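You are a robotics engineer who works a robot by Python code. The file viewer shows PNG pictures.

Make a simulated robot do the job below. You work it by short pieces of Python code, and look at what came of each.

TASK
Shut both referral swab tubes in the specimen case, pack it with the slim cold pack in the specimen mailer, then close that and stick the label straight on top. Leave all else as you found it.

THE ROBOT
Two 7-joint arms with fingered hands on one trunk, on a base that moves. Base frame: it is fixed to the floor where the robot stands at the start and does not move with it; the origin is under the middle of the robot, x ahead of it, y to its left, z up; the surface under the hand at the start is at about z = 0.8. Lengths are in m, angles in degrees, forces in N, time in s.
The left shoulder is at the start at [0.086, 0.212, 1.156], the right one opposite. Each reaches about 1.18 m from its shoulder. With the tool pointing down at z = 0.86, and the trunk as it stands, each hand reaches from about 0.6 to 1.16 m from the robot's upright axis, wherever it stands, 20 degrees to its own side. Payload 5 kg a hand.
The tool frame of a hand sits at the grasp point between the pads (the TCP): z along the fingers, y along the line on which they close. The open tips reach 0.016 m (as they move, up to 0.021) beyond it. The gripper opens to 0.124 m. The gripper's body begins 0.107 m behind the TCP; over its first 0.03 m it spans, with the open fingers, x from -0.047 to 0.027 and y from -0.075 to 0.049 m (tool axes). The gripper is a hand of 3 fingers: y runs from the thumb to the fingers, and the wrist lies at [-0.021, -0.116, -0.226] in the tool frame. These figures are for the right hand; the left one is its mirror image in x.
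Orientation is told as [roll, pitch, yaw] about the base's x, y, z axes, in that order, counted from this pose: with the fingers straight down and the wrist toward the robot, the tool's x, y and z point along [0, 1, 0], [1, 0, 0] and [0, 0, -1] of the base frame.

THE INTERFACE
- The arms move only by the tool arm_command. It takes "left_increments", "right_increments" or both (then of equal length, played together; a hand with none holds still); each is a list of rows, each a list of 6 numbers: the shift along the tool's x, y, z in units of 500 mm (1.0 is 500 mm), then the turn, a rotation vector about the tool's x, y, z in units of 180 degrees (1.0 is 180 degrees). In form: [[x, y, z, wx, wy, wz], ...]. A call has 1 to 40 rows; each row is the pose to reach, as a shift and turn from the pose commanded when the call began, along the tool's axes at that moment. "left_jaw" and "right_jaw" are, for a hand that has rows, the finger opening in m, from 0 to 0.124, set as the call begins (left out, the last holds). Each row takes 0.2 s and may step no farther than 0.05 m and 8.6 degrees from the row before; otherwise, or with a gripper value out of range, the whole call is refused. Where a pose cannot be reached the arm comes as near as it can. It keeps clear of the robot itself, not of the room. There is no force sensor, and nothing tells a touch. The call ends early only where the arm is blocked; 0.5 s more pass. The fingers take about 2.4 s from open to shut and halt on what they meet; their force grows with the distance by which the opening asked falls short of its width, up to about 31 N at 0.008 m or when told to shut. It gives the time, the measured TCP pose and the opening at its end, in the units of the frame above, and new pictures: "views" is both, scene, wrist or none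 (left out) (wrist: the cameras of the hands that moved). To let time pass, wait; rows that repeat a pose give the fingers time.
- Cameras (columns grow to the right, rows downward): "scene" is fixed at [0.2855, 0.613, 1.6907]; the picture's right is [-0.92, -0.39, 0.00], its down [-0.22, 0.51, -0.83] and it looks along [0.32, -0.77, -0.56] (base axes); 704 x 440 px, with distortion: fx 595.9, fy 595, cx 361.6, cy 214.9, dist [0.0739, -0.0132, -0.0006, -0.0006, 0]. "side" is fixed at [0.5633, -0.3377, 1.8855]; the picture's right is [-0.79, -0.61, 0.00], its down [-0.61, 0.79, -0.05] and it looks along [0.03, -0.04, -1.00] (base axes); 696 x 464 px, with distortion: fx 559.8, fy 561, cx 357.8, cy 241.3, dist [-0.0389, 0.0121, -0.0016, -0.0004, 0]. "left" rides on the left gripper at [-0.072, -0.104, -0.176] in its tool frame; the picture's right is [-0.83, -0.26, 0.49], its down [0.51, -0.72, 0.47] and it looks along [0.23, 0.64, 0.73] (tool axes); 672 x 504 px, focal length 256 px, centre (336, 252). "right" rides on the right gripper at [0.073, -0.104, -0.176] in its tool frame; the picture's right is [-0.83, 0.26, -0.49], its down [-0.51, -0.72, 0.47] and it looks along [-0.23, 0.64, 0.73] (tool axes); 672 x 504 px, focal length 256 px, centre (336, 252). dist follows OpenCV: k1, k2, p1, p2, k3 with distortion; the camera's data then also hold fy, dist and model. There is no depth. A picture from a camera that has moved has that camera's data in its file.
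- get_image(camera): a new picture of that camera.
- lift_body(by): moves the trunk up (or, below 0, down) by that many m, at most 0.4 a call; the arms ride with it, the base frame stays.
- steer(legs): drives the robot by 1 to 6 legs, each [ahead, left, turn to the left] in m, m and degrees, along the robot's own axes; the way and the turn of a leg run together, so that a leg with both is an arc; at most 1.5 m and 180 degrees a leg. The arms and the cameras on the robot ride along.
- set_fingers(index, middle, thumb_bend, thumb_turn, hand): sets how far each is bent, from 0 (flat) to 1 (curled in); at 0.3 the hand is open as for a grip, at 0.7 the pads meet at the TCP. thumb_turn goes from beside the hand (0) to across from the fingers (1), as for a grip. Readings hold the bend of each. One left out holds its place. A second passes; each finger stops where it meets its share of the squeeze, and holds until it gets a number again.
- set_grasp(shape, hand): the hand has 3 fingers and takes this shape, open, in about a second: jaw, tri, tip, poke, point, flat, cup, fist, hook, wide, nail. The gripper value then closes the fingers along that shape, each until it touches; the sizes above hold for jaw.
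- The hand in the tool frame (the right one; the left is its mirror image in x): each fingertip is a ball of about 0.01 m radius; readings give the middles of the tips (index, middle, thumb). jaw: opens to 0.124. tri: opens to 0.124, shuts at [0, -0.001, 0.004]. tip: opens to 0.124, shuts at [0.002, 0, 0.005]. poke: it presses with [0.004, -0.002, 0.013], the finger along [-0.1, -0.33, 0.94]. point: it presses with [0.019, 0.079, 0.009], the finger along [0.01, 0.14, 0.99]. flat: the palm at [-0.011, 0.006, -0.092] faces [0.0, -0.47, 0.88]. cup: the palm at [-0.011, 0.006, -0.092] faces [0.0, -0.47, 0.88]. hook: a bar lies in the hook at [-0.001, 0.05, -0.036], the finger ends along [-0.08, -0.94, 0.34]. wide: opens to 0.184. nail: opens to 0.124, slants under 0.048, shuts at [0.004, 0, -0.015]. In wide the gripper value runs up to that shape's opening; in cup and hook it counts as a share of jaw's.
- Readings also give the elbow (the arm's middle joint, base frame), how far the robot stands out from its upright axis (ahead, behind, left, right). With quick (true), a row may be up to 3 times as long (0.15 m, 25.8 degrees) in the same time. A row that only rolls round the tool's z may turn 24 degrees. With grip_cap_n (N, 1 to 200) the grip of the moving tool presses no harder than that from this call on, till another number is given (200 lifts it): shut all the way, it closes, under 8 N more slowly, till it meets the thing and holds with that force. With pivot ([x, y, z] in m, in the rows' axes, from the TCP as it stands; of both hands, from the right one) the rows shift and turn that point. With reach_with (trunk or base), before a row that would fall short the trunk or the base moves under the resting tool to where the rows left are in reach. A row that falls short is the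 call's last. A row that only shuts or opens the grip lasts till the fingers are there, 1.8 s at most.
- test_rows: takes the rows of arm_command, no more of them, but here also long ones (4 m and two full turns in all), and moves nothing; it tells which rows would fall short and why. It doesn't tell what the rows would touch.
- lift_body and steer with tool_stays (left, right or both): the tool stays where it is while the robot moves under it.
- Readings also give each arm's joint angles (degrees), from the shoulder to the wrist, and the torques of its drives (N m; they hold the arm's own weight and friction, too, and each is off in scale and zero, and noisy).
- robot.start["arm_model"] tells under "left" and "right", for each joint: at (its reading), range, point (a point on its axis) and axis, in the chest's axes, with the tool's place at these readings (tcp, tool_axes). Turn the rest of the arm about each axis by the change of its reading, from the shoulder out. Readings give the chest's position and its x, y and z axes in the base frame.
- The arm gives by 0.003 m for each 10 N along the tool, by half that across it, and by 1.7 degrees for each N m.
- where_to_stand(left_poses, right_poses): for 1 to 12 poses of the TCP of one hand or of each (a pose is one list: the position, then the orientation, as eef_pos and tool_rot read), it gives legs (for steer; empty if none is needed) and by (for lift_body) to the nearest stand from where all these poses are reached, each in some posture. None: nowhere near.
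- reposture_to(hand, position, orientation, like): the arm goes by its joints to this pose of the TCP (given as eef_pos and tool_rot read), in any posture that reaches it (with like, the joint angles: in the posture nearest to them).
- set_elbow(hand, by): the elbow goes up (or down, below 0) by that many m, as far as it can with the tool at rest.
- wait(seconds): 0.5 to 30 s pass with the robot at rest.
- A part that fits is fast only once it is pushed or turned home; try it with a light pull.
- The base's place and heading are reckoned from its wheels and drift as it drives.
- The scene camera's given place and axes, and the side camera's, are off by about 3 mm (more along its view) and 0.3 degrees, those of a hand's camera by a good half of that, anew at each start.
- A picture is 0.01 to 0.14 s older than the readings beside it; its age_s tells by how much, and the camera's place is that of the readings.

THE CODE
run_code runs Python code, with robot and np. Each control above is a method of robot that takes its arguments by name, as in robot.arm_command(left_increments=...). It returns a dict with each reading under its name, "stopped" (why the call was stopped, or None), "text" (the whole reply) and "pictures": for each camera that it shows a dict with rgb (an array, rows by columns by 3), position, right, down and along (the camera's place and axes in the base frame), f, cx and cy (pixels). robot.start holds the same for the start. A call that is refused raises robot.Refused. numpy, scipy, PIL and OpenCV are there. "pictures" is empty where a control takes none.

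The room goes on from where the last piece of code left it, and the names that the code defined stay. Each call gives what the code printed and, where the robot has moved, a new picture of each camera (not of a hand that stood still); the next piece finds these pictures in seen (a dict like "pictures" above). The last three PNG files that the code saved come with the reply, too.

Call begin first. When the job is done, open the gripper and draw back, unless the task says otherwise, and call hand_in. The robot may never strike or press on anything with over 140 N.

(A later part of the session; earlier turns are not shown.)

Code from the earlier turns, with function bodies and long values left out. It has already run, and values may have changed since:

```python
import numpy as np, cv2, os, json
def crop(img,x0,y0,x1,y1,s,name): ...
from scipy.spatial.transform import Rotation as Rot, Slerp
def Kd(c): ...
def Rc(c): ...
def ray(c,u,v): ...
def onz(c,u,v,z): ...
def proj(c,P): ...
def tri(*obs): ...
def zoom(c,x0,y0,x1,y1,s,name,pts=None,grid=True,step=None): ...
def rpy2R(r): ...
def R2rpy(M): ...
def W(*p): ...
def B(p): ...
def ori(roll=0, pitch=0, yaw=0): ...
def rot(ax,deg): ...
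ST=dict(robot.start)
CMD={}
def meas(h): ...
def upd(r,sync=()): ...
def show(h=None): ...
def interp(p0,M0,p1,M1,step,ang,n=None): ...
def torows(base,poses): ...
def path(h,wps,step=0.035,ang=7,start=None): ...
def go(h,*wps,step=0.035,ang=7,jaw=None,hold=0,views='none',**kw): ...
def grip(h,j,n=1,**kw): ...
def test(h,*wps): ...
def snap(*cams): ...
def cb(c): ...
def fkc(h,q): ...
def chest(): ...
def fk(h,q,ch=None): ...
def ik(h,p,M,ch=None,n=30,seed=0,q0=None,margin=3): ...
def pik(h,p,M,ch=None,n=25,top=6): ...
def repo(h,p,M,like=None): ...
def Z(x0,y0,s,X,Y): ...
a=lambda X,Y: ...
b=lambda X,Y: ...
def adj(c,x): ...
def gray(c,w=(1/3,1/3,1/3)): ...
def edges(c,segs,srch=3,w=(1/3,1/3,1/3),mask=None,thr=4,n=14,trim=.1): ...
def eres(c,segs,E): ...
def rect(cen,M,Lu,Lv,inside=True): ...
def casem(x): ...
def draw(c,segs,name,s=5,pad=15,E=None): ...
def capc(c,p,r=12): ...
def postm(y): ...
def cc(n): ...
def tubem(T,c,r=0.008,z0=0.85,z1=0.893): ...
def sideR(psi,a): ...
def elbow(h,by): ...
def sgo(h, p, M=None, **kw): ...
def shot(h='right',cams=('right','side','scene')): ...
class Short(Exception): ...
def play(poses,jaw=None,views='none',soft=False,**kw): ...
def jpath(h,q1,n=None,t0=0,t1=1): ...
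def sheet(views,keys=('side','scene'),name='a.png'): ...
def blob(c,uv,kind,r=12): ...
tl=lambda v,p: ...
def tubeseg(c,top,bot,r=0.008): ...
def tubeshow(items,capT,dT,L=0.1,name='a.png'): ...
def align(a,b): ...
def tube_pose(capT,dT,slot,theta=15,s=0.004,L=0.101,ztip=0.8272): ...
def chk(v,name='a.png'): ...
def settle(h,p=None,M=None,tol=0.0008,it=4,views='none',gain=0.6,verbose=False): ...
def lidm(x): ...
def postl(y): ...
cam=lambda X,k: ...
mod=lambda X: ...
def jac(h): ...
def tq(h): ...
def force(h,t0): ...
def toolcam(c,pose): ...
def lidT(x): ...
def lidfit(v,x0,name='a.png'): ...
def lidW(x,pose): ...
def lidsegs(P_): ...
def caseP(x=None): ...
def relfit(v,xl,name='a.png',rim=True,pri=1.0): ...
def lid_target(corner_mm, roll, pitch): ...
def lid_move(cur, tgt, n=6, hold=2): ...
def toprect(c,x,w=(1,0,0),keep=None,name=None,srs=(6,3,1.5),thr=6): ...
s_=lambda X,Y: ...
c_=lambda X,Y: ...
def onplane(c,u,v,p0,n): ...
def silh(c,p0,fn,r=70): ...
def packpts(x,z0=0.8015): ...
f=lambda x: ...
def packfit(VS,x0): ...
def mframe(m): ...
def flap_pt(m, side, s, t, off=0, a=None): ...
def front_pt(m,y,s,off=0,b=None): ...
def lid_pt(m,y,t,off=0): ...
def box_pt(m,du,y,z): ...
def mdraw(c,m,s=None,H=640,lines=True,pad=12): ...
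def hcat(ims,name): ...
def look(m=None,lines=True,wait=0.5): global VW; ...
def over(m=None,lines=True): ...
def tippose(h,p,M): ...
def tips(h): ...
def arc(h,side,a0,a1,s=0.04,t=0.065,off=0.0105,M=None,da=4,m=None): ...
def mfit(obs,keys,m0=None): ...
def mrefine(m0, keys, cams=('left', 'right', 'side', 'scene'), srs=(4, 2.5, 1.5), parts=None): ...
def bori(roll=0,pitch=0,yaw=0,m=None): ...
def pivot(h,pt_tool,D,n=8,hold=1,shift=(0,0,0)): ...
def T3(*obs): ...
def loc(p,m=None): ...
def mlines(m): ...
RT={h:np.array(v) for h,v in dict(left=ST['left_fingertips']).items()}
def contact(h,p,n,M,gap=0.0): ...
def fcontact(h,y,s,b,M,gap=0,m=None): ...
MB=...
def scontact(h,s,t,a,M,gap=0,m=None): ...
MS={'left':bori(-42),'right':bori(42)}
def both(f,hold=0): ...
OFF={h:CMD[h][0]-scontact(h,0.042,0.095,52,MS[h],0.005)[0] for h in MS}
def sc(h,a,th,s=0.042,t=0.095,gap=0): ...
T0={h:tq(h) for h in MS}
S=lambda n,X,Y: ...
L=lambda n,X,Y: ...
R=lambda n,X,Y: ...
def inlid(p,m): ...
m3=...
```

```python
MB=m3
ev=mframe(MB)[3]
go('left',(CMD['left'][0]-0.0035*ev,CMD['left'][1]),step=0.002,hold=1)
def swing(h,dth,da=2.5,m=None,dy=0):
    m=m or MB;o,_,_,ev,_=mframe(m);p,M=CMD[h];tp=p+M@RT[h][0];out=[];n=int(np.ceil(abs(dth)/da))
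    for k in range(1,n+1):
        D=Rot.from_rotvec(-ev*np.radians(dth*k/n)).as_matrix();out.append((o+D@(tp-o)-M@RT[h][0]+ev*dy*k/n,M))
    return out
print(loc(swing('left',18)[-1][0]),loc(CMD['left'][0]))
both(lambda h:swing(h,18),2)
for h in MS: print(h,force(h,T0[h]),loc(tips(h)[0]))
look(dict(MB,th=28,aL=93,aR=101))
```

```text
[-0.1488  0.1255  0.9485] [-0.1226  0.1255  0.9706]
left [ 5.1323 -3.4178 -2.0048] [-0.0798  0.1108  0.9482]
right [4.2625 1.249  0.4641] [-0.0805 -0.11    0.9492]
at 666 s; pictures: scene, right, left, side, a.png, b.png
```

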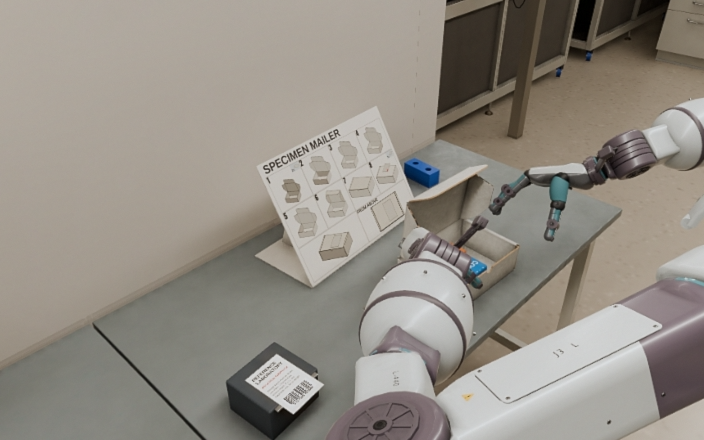

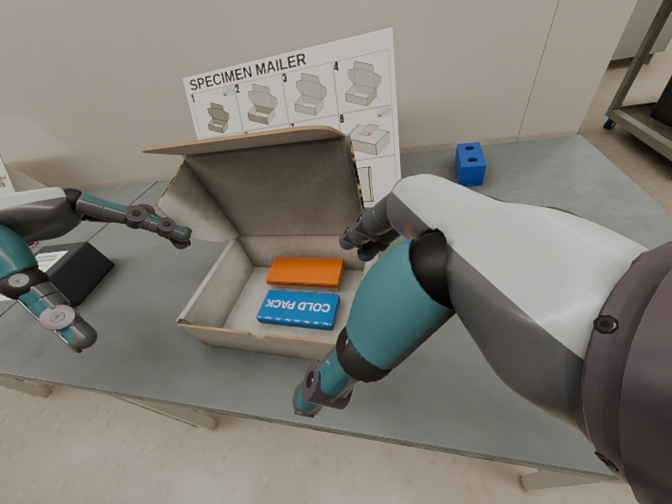

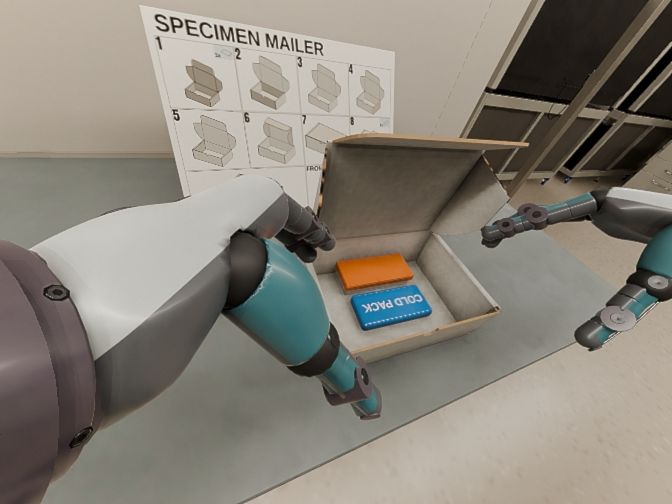

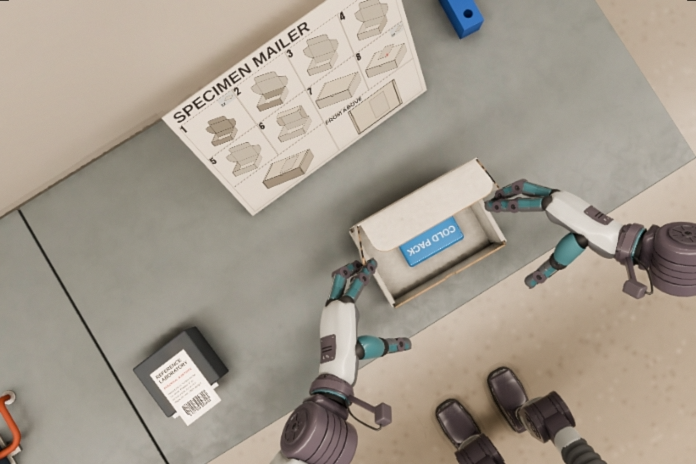

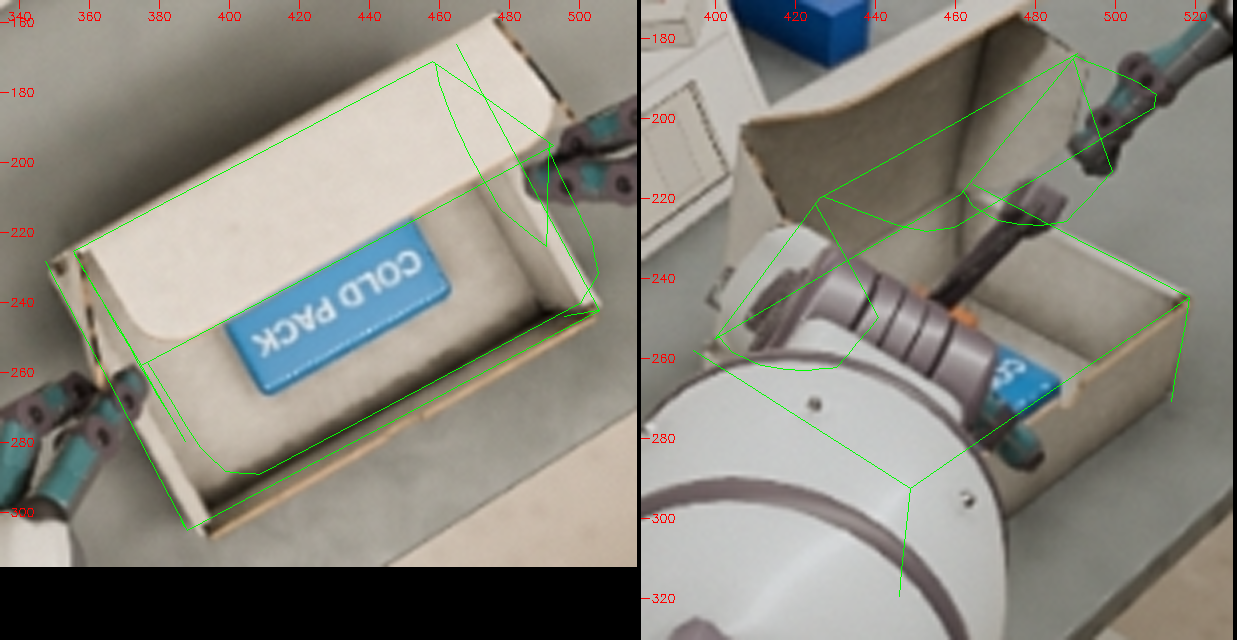

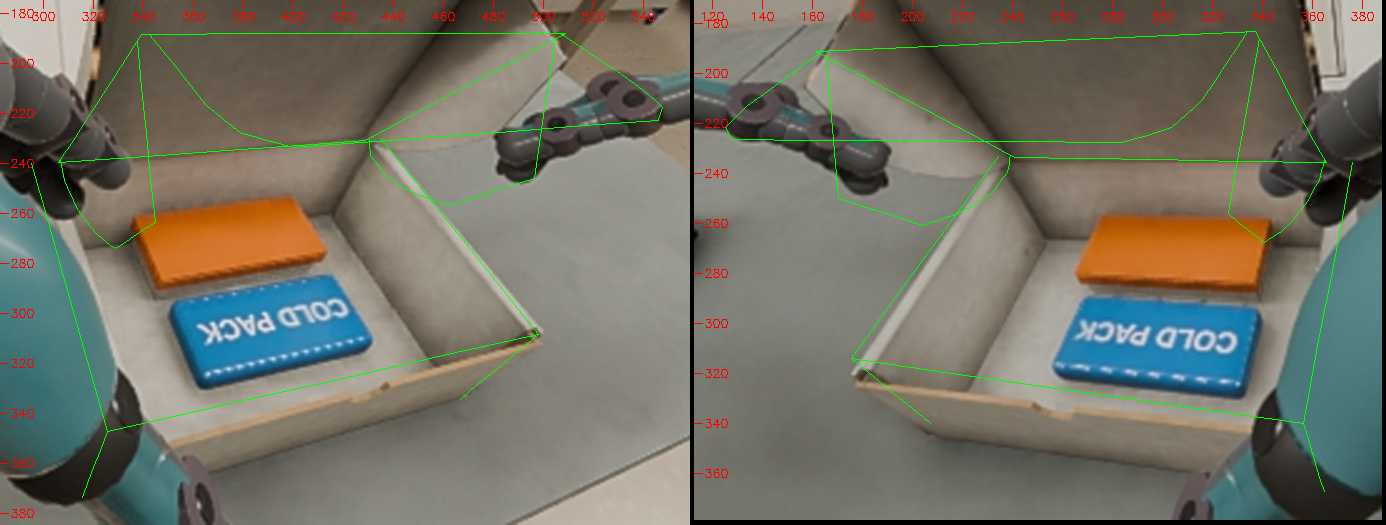

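```python
both(lambda h:path(h,[(CMD[h][0]+ev*(0.07 if h=='left' else -0.07)+[-0.005,0,0.0],MS[h]),(box_pt(MB,-0.12,0.21 if h=='left' else -0.21,0.985),MS[h])],0.025,5),2)
MB.update(th=3,aL=65,aR=75)
look(MB)
```

```text
at 673 s; pictures: scene, right, left, side, a.png, b.png
```

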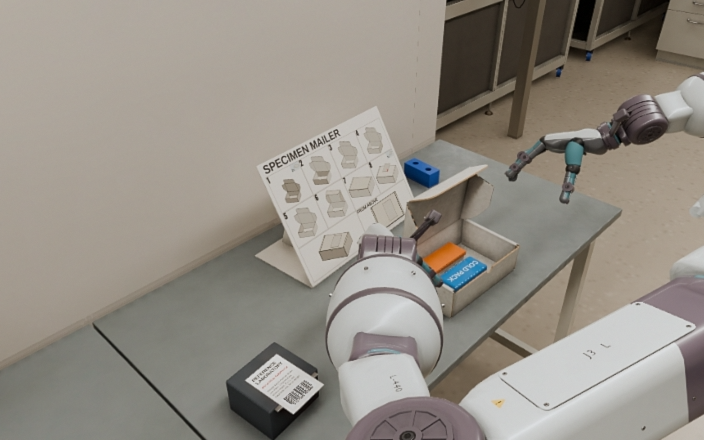

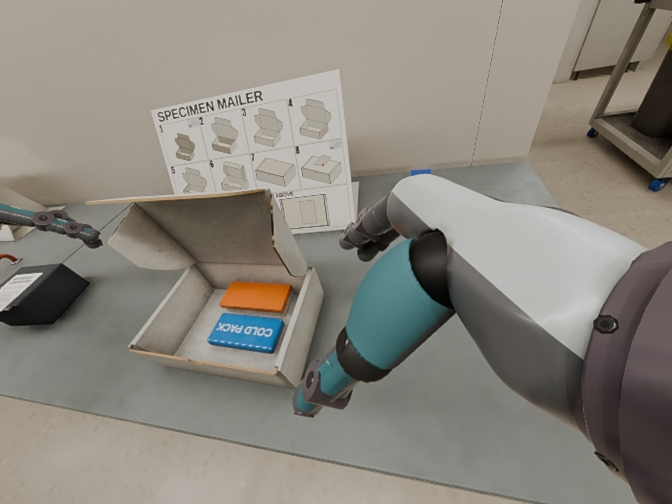

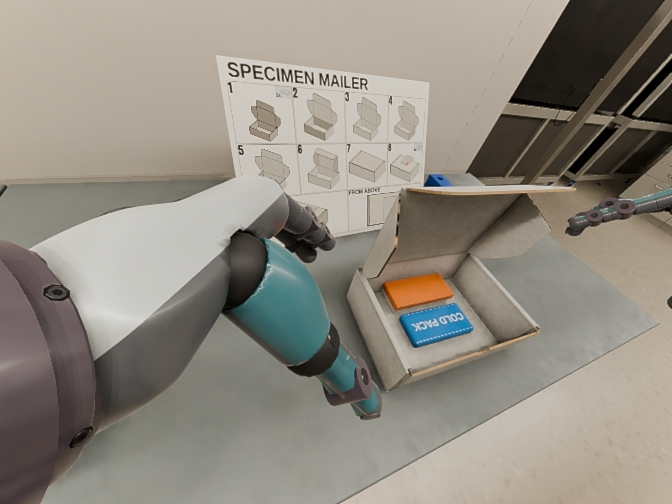

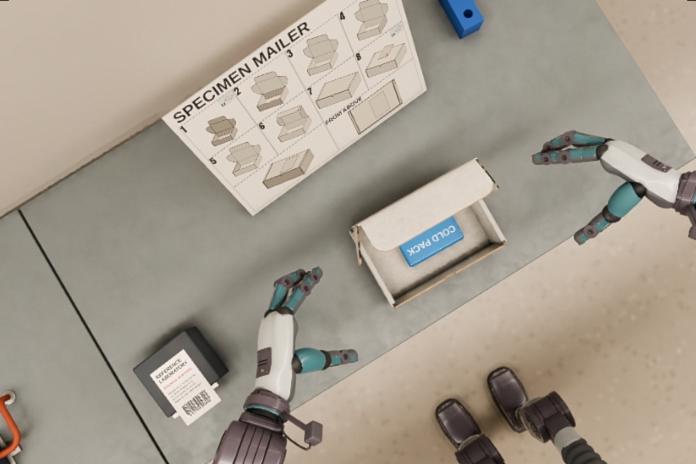

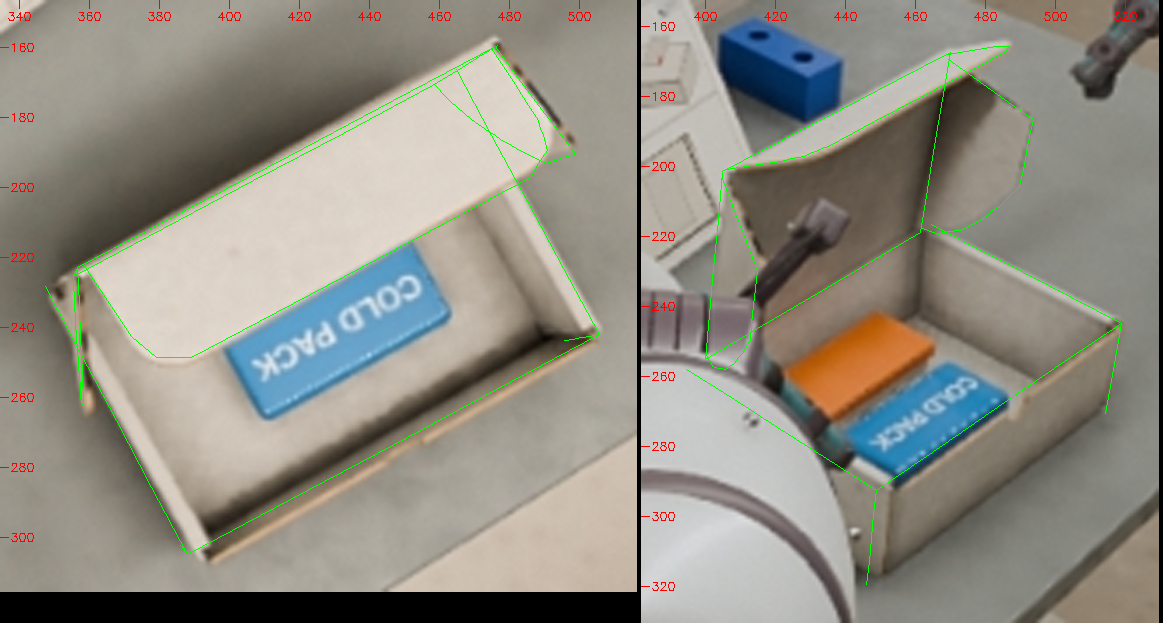

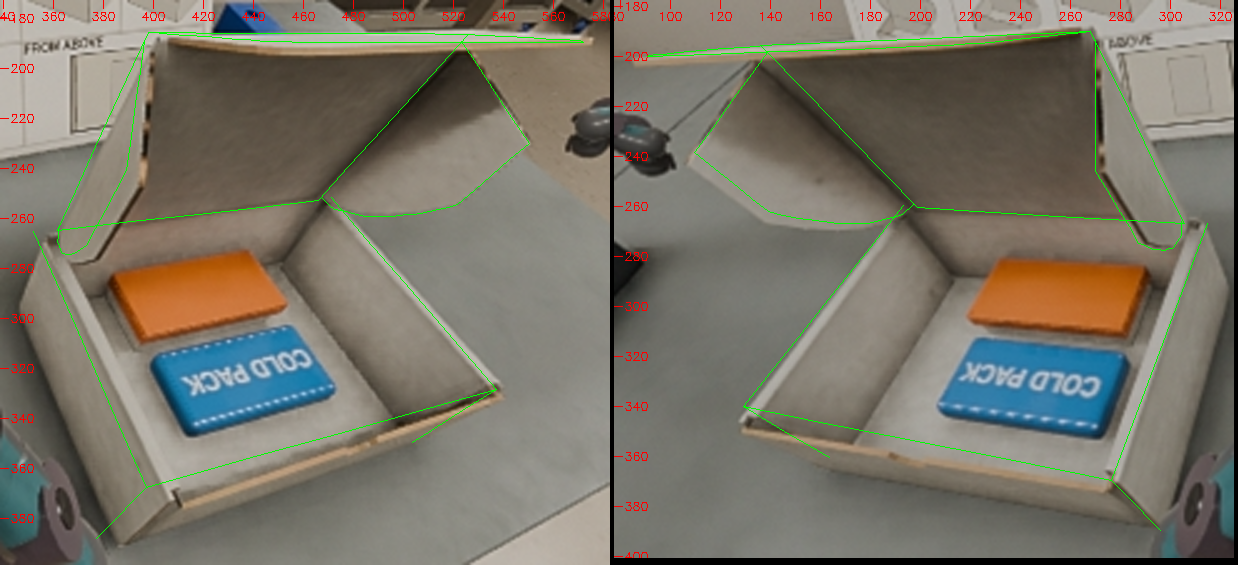

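```python
S=lambda n,X,Y:('side',n,*Z(335,147,3.5,X,Y));L=lambda n,X,Y:('left',n,*Z(339,173,2.5,X,Y));R=lambda n,X,Y:('right',n,*Z(78,178,2.5,X-614,Y))
MB=mfit([S('lL',80,268),S('lR',498,41),S('tL',88,412),S('tR',574,148),S('FL',196,558),S('FR',600,328),S('RL',48,289),L('FL',166,499),L('FR',501,386),L('tL',143,181),L('tR',531,145),R('FL',739,419),R('FR',1118,481),R('tL',690,161),R('tR',1100,170)],['u','v','yaw','th','aL','aR'])
MB['b']=58
def dual(th,h='right',dl=0,dy=0,m=None):
    sd=1 if h=='left' else -1
    o,et,en,ev,_=mframe(dict(m or MB,th=th));Bm=np.array([en,et,sd*ev]).T
    tb=np.array([0.038,0.098,0.1145]);fg=np.array([0.014,0.166,0.075])
    y=Bm@(fg-tb);y/=np.linalg.norm(y);x=Bm@np.array([0.88,0.47,0])*(-sd);x-=y*(x@y);x/=np.linalg.norm(x);M=np.array([x,y,np.cross(x,y)]).T
    return (o+Bm@((tb+fg)/2+[0,0,dl])-M@np.array([-0.002,0,0.004])+y*dy,M)
for th in (3,25,48):
    p,M=dual(th);print(th,p,R2rpy(M),M[:,2]);pik('right',p,M)
test('right',dual(3,dl=0.06),dual(3),dual(25),dual(48))
```

```text
{'u': 0.707, 'v': -0.2463, 'yaw': -2.2228, 'th': 2.6564, 'aL': 67.5285, 'aR': 75.2456, 'b': 57} [ 1.  2. -0.  1.  3.  0.  1.  1.  1.  1.  2.  1.  1.  2. -3. -1. -0.  1. -0. -1. -1. -1.  1. -1.  0. -0.  0. -0. -0. -1.]
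3 [ 0.6693 -0.3433  1.0108] [ 35.7466 -57.2655  60.4534] [-0.1716  0.882  -0.4389]
   [ 78.  54. -74.  88.  -0.  60.  87.] margin 55 elb [ 0.32 -0.8   1.12]
   [ 64.  50. -51.  88. -17.  61. 100.] margin 54 elb [ 0.3  -0.78  1.05]
   [ 52.  40. -28.  88. -37.  68. 114.] margin 47 elb [ 0.27 -0.72  0.97]
   [ 47.  28. -11.  88. 127. -77. -56.] margin 37 elb [ 0.27 -0.65  0.91]
   [ 105.   53. -113.   88.   25.   63.   69.] margin 34 elb [ 0.37 -0.8   1.23]
   [ 117.   49. -132.   88. -142.  -68. -120.] margin 15 elb [ 0.4  -0.77  1.28]
25 [ 0.622  -0.3415  0.9885] [ -7.2667 -60.7992  97.8078] [ 0.0077  0.8751 -0.484 ]
   [ 89.  59. -92.  95.   9.  60.  56.] margin 49 elb [ 0.31 -0.82  1.17]
   [ 65.  56. -59.  95. -11.  60.  72.] margin 49 elb [ 0.27 -0.81  1.08]
   [ 45.  41. -24.  95. -39.  69.  93.] margin 46 elb [ 0.23 -0.73  0.95]
   [ 41.  32. -12.  95. 130. -77. -79.] margin 34 elb [ 0.22 -0.68  0.91]
   [  41.    7.   12.   95.  107. -100.  -67.] margin 15 elb [ 0.24 -0.5   0.85]
   [ 109.   56. -121.   95. -154.  -63. -138.] margin 10 elb [ 0.35 -0.81  1.25]
48 [ 0.5854 -0.34    0.9479] [-44.3802 -50.3827 128.891 ] [ 0.1987  0.8676 -0.4557]
   [ 72.  61. -75. 100.  -5.  59.  39.] margin 44 elb [ 0.26 -0.83  1.12]
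   [  98.   61. -110.  100.   14.   60.   23.] margin 37 elb [ 0.32 -0.83  1.21]
   [  35.   34.  -13.  100.  130.  -77. -105.] margin 34 elb [ 0.18 -0.69  0.9 ]
   [  36.    5.   15.  100.  105. -106.  -90.] margin 9 elb [ 0.2  -0.48  0.83]
   [ 108.   58. -123.  100. -159.  -62. -164.] margin 5 elb [ 0.34 -0.82  1.24]
   [ 121.   51. -144.  100.   35.   67.    5.] margin 3 elb [ 0.38 -0.79  1.3 ]
every row is in reach
right fingertips at the last pose, as now bent (base frame): [[0.405, -0.48, 0.997], [0.426, -0.486, 1.008], [0.439, -0.571, 0.89]]
at 675 s; pictures: scene, side
```

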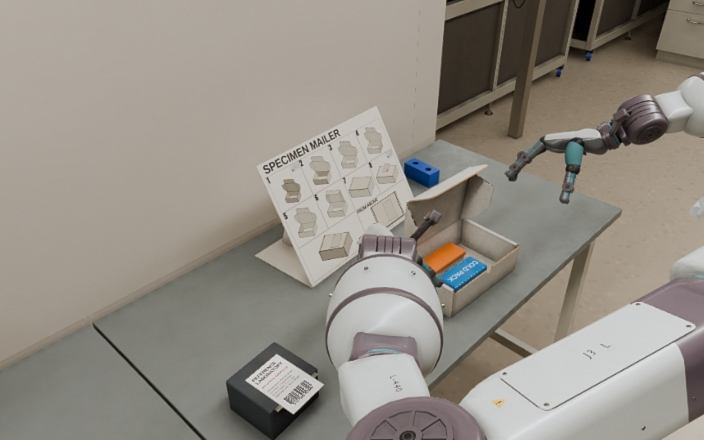

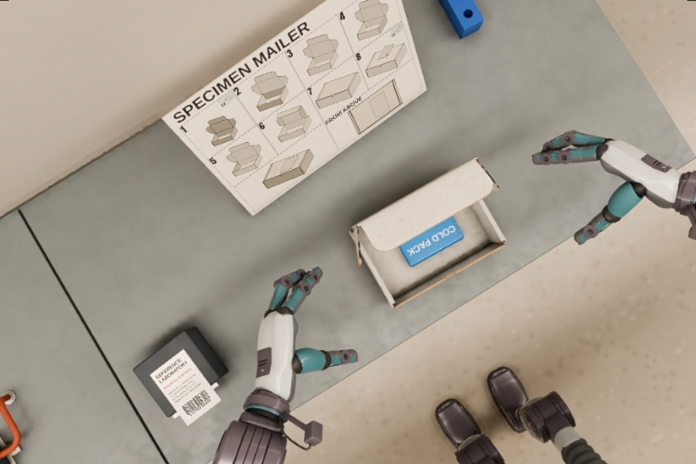

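```python
p,M=dual(3,dl=0.11);p=p+[0,0,0.01]
s=ik('right',p,M,None,25);s.sort(key=lambda a:np.abs(a[0]-np.array([80,58,-78,90,0,58,87])).sum());q1=s[0][0];print(q1)
for pp,MM in jpath('right',q1,8): print(loc(pp),np.array([loc(t) for t in RT['right']@MM.T+pp])[:,1].max().round(3))
```

```text
[ 89.1197  61.3016 -88.8455  82.5907   8.7594  71.0408  82.6801]
[-0.0757 -0.2035  1.0025] -0.195
[-0.0388 -0.1991  1.0201] -0.187
[-0.0145 -0.1951  1.0346] -0.18
[-0.0019 -0.1916  1.044 ] -0.172
[ 0.0003 -0.1895  1.0471] -0.165
[-0.0057 -0.1904  1.0437] -0.162
[-0.0179 -0.196   1.0344] -0.163
[-0.0339 -0.2084  1.0208] -0.169
at 675 s; pictures: none, as the robot has not moved
```

```python
go('right',(CMD['right'][0]+[0,-0.03,0.01],CMD['right'][1]),jaw=0.0625,hold=5)
repo('right',p,M,q1)
sgo('right',*dual(3,dl=0.045,dy=0.006),step=0.02)
OFF['right']=CMD['right'][0]-dual(3,dl=0.045,dy=0.006)[0]
print(OFF,ST['right_fingertips'],np.array([inlid(t,MB) for t in tips('right')]))
MS={'left':bori(-42),'right':bori(42)}
w=scontact('left',0.04,0.095,62,MS['left'],0.006)
go('left',scontact('left',0.04,0.095,62,MS['left'],0.03),step=0.02);sgo('left',*w,step=0.015);OFF['left']=CMD['left'][0]-w[0]
look(MB)
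```

```text
right p [ 0.6663 -0.4533  1.0199] rpy [ 35.8 -57.4  60.3] err [0. 0. 0.] open 0.0622 q [87.4, 61.4, -86.1, 82.9, 7.6, 70.7, 83.6] elb [ 0.3  -0.83  1.17]
right at [ 0.6696 -0.386   1.0175] off [ 0.4 -0.5  1.6] deg 0.21 elb [ 0.32 -0.82  1.16] q [86.6, 57.9, -85.1, 86.4, 7.1, 63.7, 83.1]
{'left': array([-0.0012,  0.0018,  0.0022]), 'right': array([ 0.0013, -0.0001,  0.0003])} [[0.0086, 0.0409, 0.005], [-0.0155, 0.0416, 0.0047], [-0.0002, -0.0432, 0.0042]] [[ 0.0228 -0.1176  0.1757]
 [ 0.0001 -0.116   0.1677]
 [ 0.0387 -0.158   0.1031]]
left at [ 0.6168 -0.0946  0.9784] off [ 0.1 -0.3 -0.1] deg 0.45 elb [0.25 0.43 1.21] q [92.2, 69.4, -87.3, 126.5, 51.5, -30.2, 84.7]
at 693 s; pictures: scene, right, left, side, a.png, b.png
```

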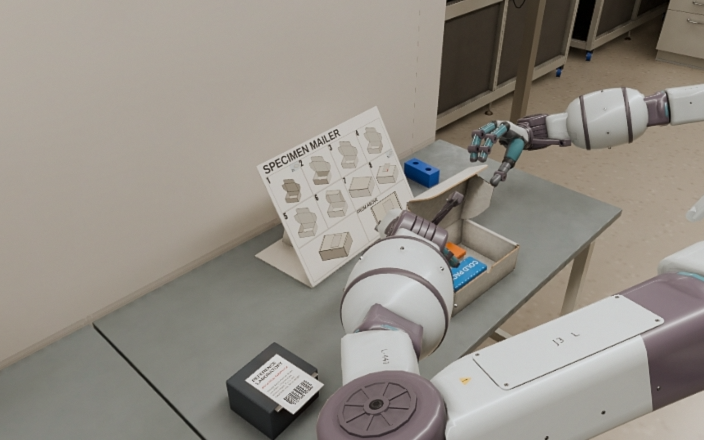

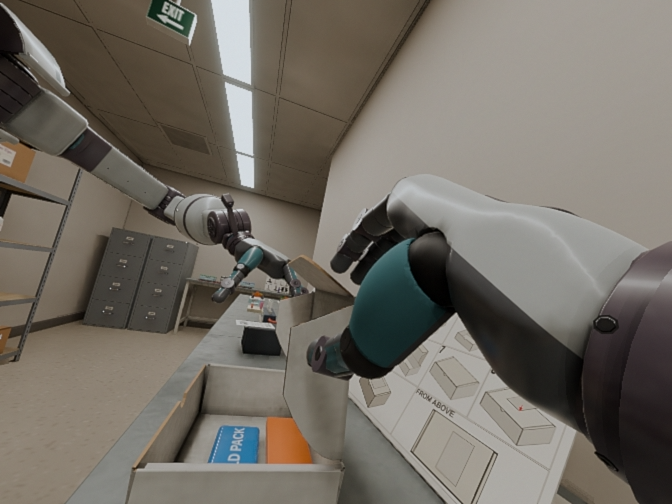

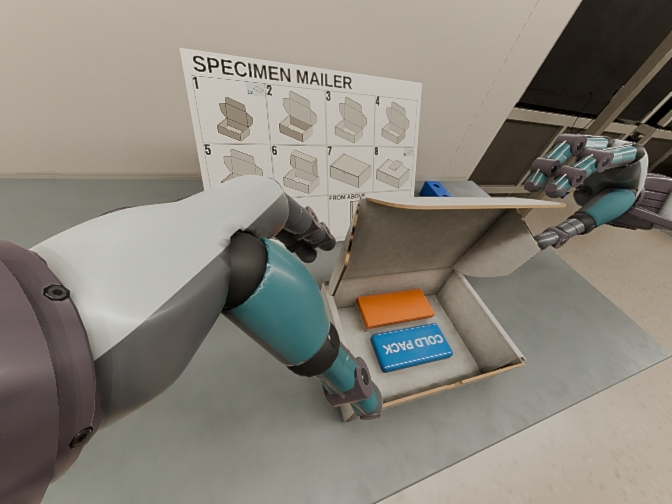

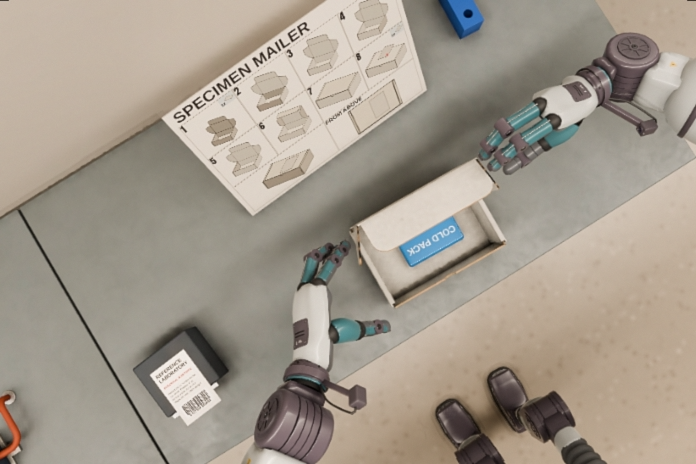

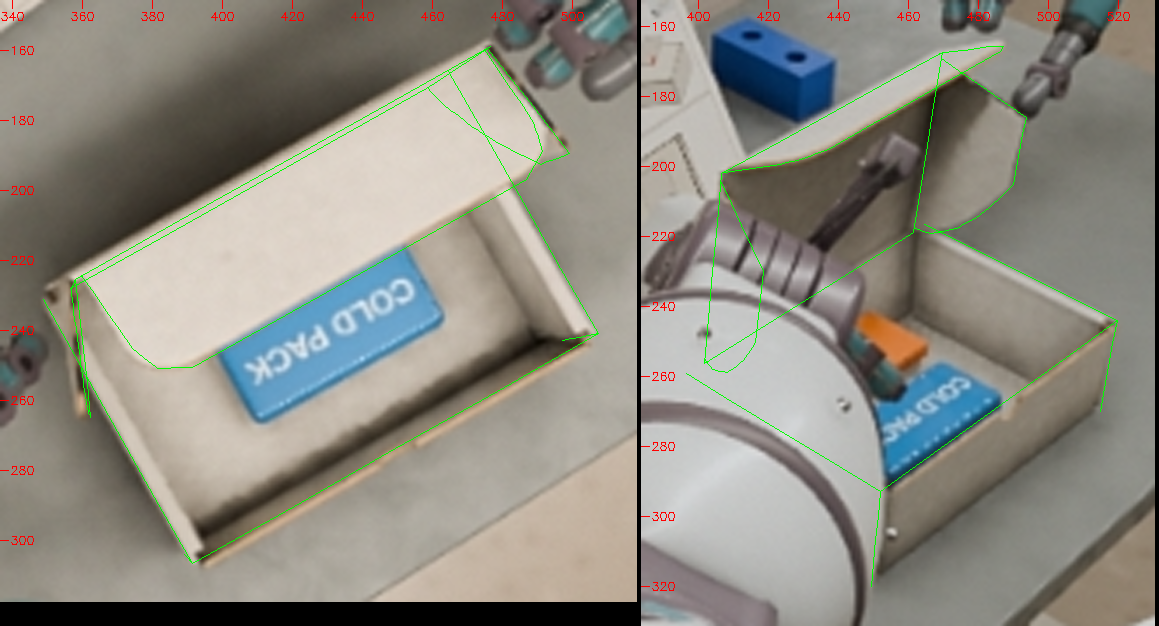

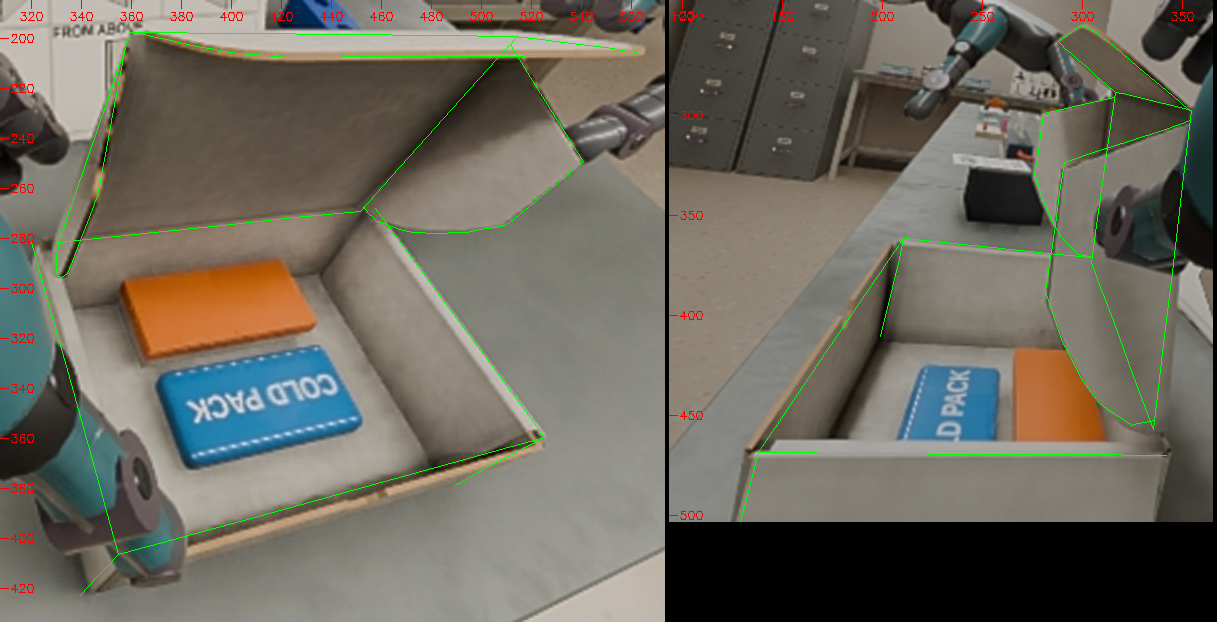

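```python
def dd(th,dl,de=0.005,dt=0.0):
    p,M=dual(th,dl=dl);o,et,en,ev,_=mframe(dict(MB,th=th));return (p+en*de+et*dt+OFF['right'],M)
go('right',dd(3,0.04,dt=0.011),dd(3,0.014,dt=0.011),step=0.01,hold=1)
n=10
play({'right':[dd(3,dl,dt=dt) for dl,dt in zip(np.linspace(0.014,-0.003,n),np.linspace(0.011,0.004,n))],'left':[sc('left',a,3,s=0.04) for a in np.linspace(64,98,n)]})
ths=np.linspace(3,20,9)
play({'right':[dd(th,-0.003,dt=dt) for th,dt in zip(ths,np.linspace(0.003,-0.002,9))]+[dd(20,-0.003,dt=-0.002)],'left':[sc('left',98,th-1,s=0.04) for th in ths]})
m4=dict(MB,th=18,aL=93,aR=95,b=66)
for h in MS: print(h,np.array([inlid(t,m4) for t in tips(h)]))
look(m4)
```

```text
left [[0.0477 0.1105 0.1055]
 [0.0456 0.1293 0.0878]
 [0.1771 0.1197 0.1452]]
right [[ 0.0347 -0.0727  0.1689]
 [ 0.0112 -0.0708  0.1608]
 [ 0.0474 -0.1126  0.0966]]
at 700 s; pictures: scene, right, left, side, a.png, b.png
```

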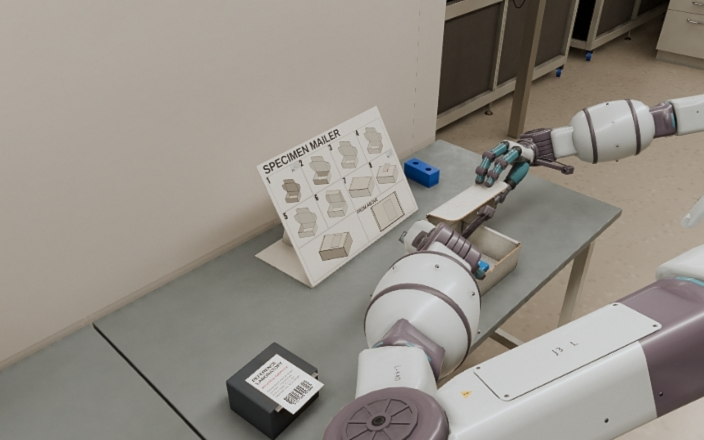

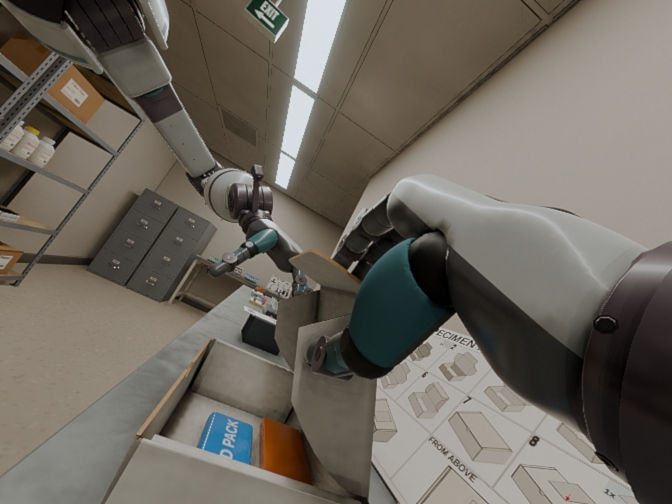

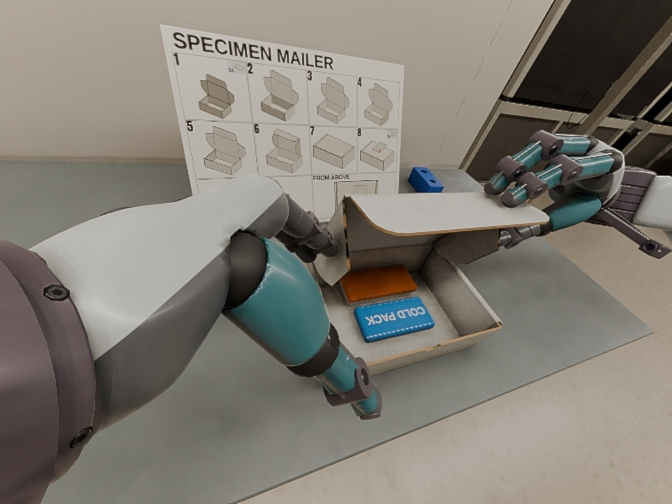

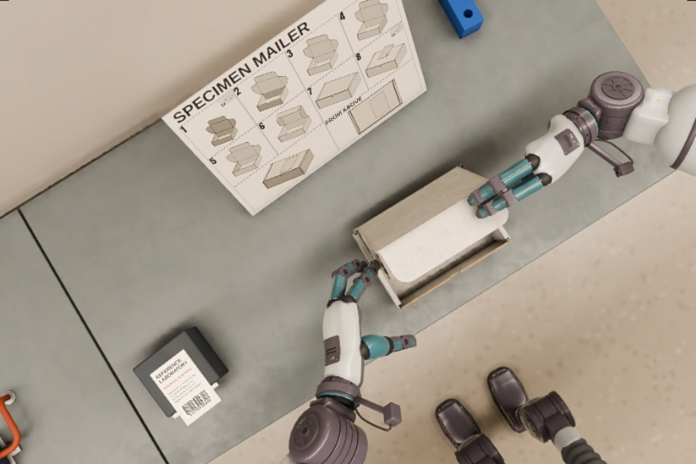

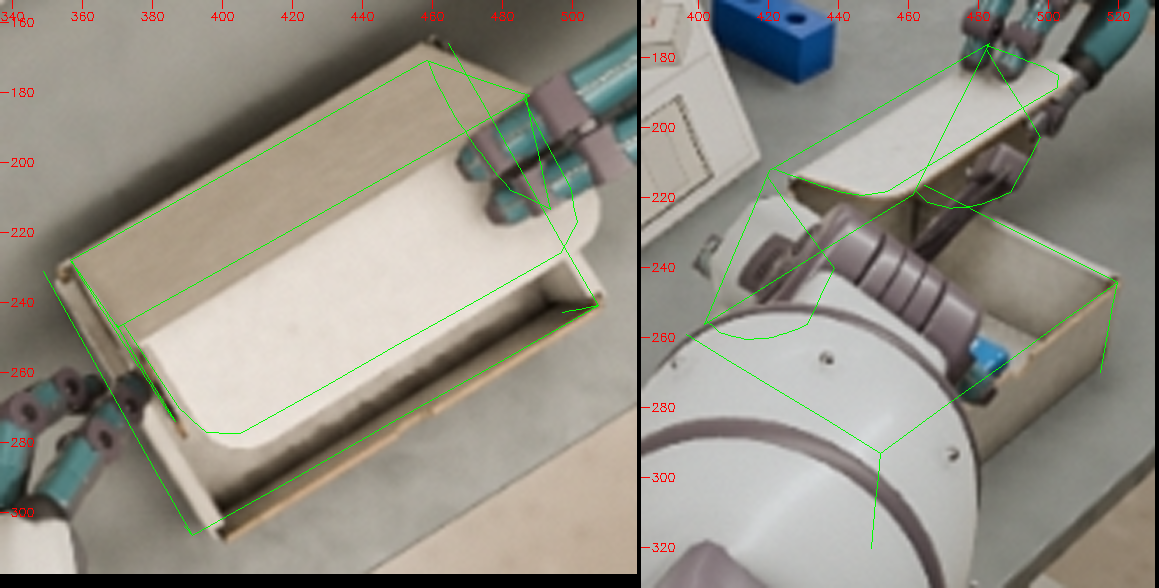

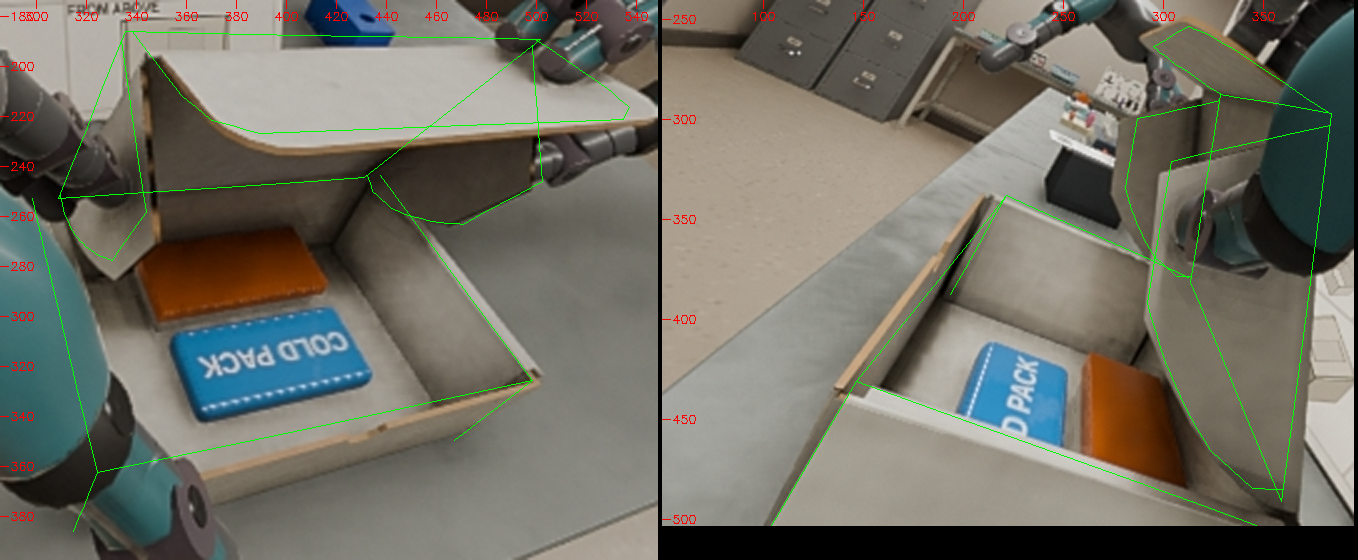

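```python
S=lambda n,X,Y:('side',n,*Z(337,154,3.5,X,Y));L=lambda n,X,Y:('left',n,*Z(286,174,2.5,X,Y));R=lambda n,X,Y:('right',n,*Z(50,241,2,X-662,Y))
m4=mfit([S('lL',141,346),S('tL',187,437),S('FL',218,540),S('FR',606,298),S('RL',55,266),L('lL',148,56),L('tL',158,241),L('bL',116,279),L('FR',541,372),L('tR',536,180),L('bR',470,224),R('tR',1160,174),R('bR',1146,311),R('tL',1120,123),R('FR',836,394)],['u','v','yaw','th','aL','aR'],m4)
for h in MS: print(h,np.array([inlid(t,m4) for t in tips(h)]))
over(m4)
```

```text
{'u': 0.7048, 'v': -0.2501, 'yaw': -0.4017, 'th': 20.8017, 'aL': 88.2516, 'aR': 102.31, 'b': 66} [ 0. -0.  1.  0. -2. -1.  1. -1.  0.  3. -0. -0. -1. -0.  1. -0.  0.  1.  1.  4. -5.  2.  0. -3. -2.  0.  2. -2.  6.  4.]
left [[0.0376 0.1176 0.1052]
 [0.0351 0.1356 0.0876]
 [0.1638 0.1306 0.1514]]
right [[ 0.0245 -0.0659  0.1696]
 [ 0.0034 -0.0649  0.1613]
 [ 0.0441 -0.1061  0.0994]]
at 700 s; pictures: a.png, b.png
```

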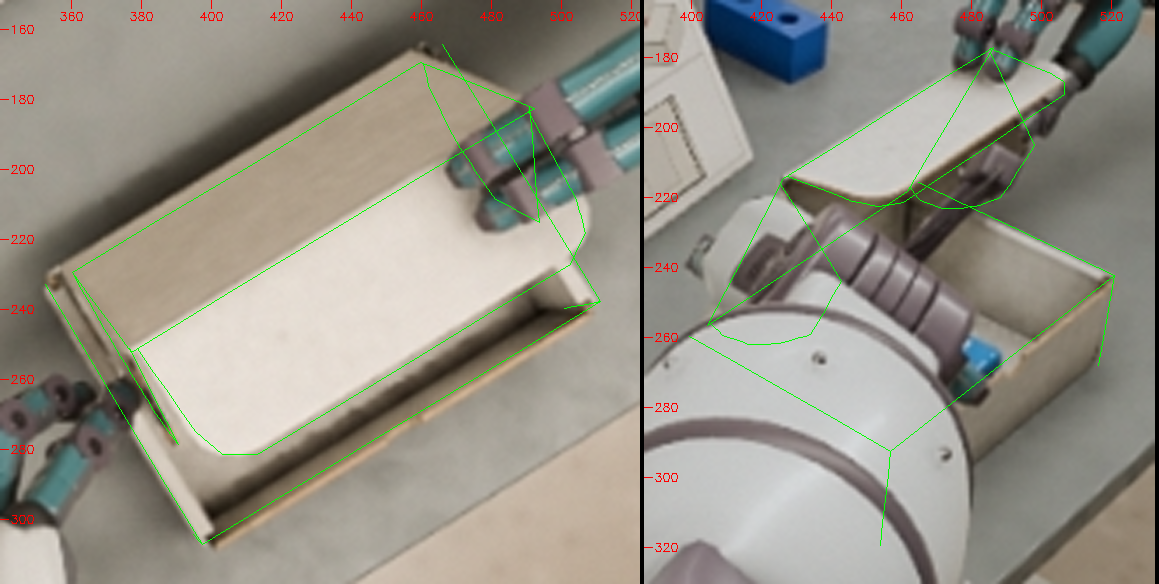

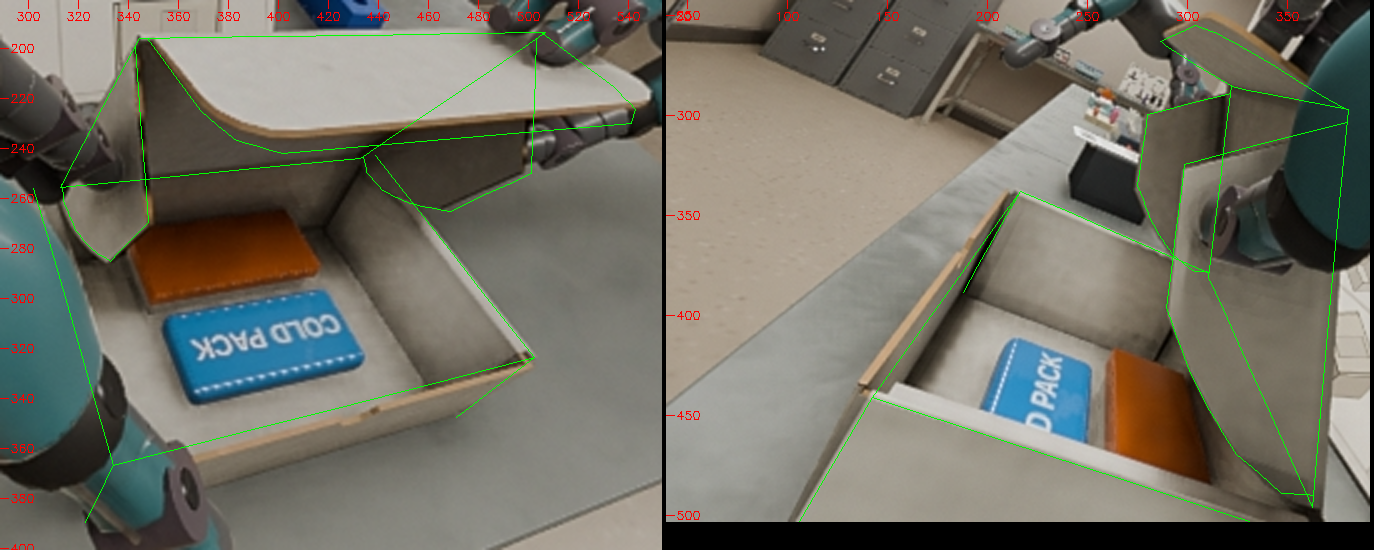

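```python
MB=m4
o,et,en,ev,_=mframe(MB)
go('left',(CMD['left'][0]+en*0.011-et*0.006-ev*0.0045,CMD['left'][1]),step=0.004,hold=1)
def swingR(h,dth,da=2.5,m=None,frac=1):
    m=m or MB;o,_,_,ev,_=mframe(m);p,M=CMD[h];out=[];n=int(np.ceil(abs(dth)/da))
    for k in range(1,n+1):
        D=Rot.from_rotvec(-ev*np.radians(dth*k/n)).as_matrix();out.append((o+D@(p-o),D@M))
    return out
both(lambda h:swing(h,14,2) if h=='left' else swingR(h,14,2),1)
m4=dict(MB,th=35,aL=93,aR=102,b=62)
for h in MS: print(h,np.array([inlid(t,m4) for t in tips(h)]))
look(m4)
```

```text
left [[0.0375 0.1122 0.0948]
 [0.0506 0.129  0.0815]
 [0.1595 0.1243 0.1752]]
right [[ 0.0266 -0.0672  0.1697]
 [ 0.0031 -0.0656  0.1616]
 [ 0.0438 -0.1069  0.0998]]
at 705 s; pictures: scene, right, left, side, a.png, b.png
```

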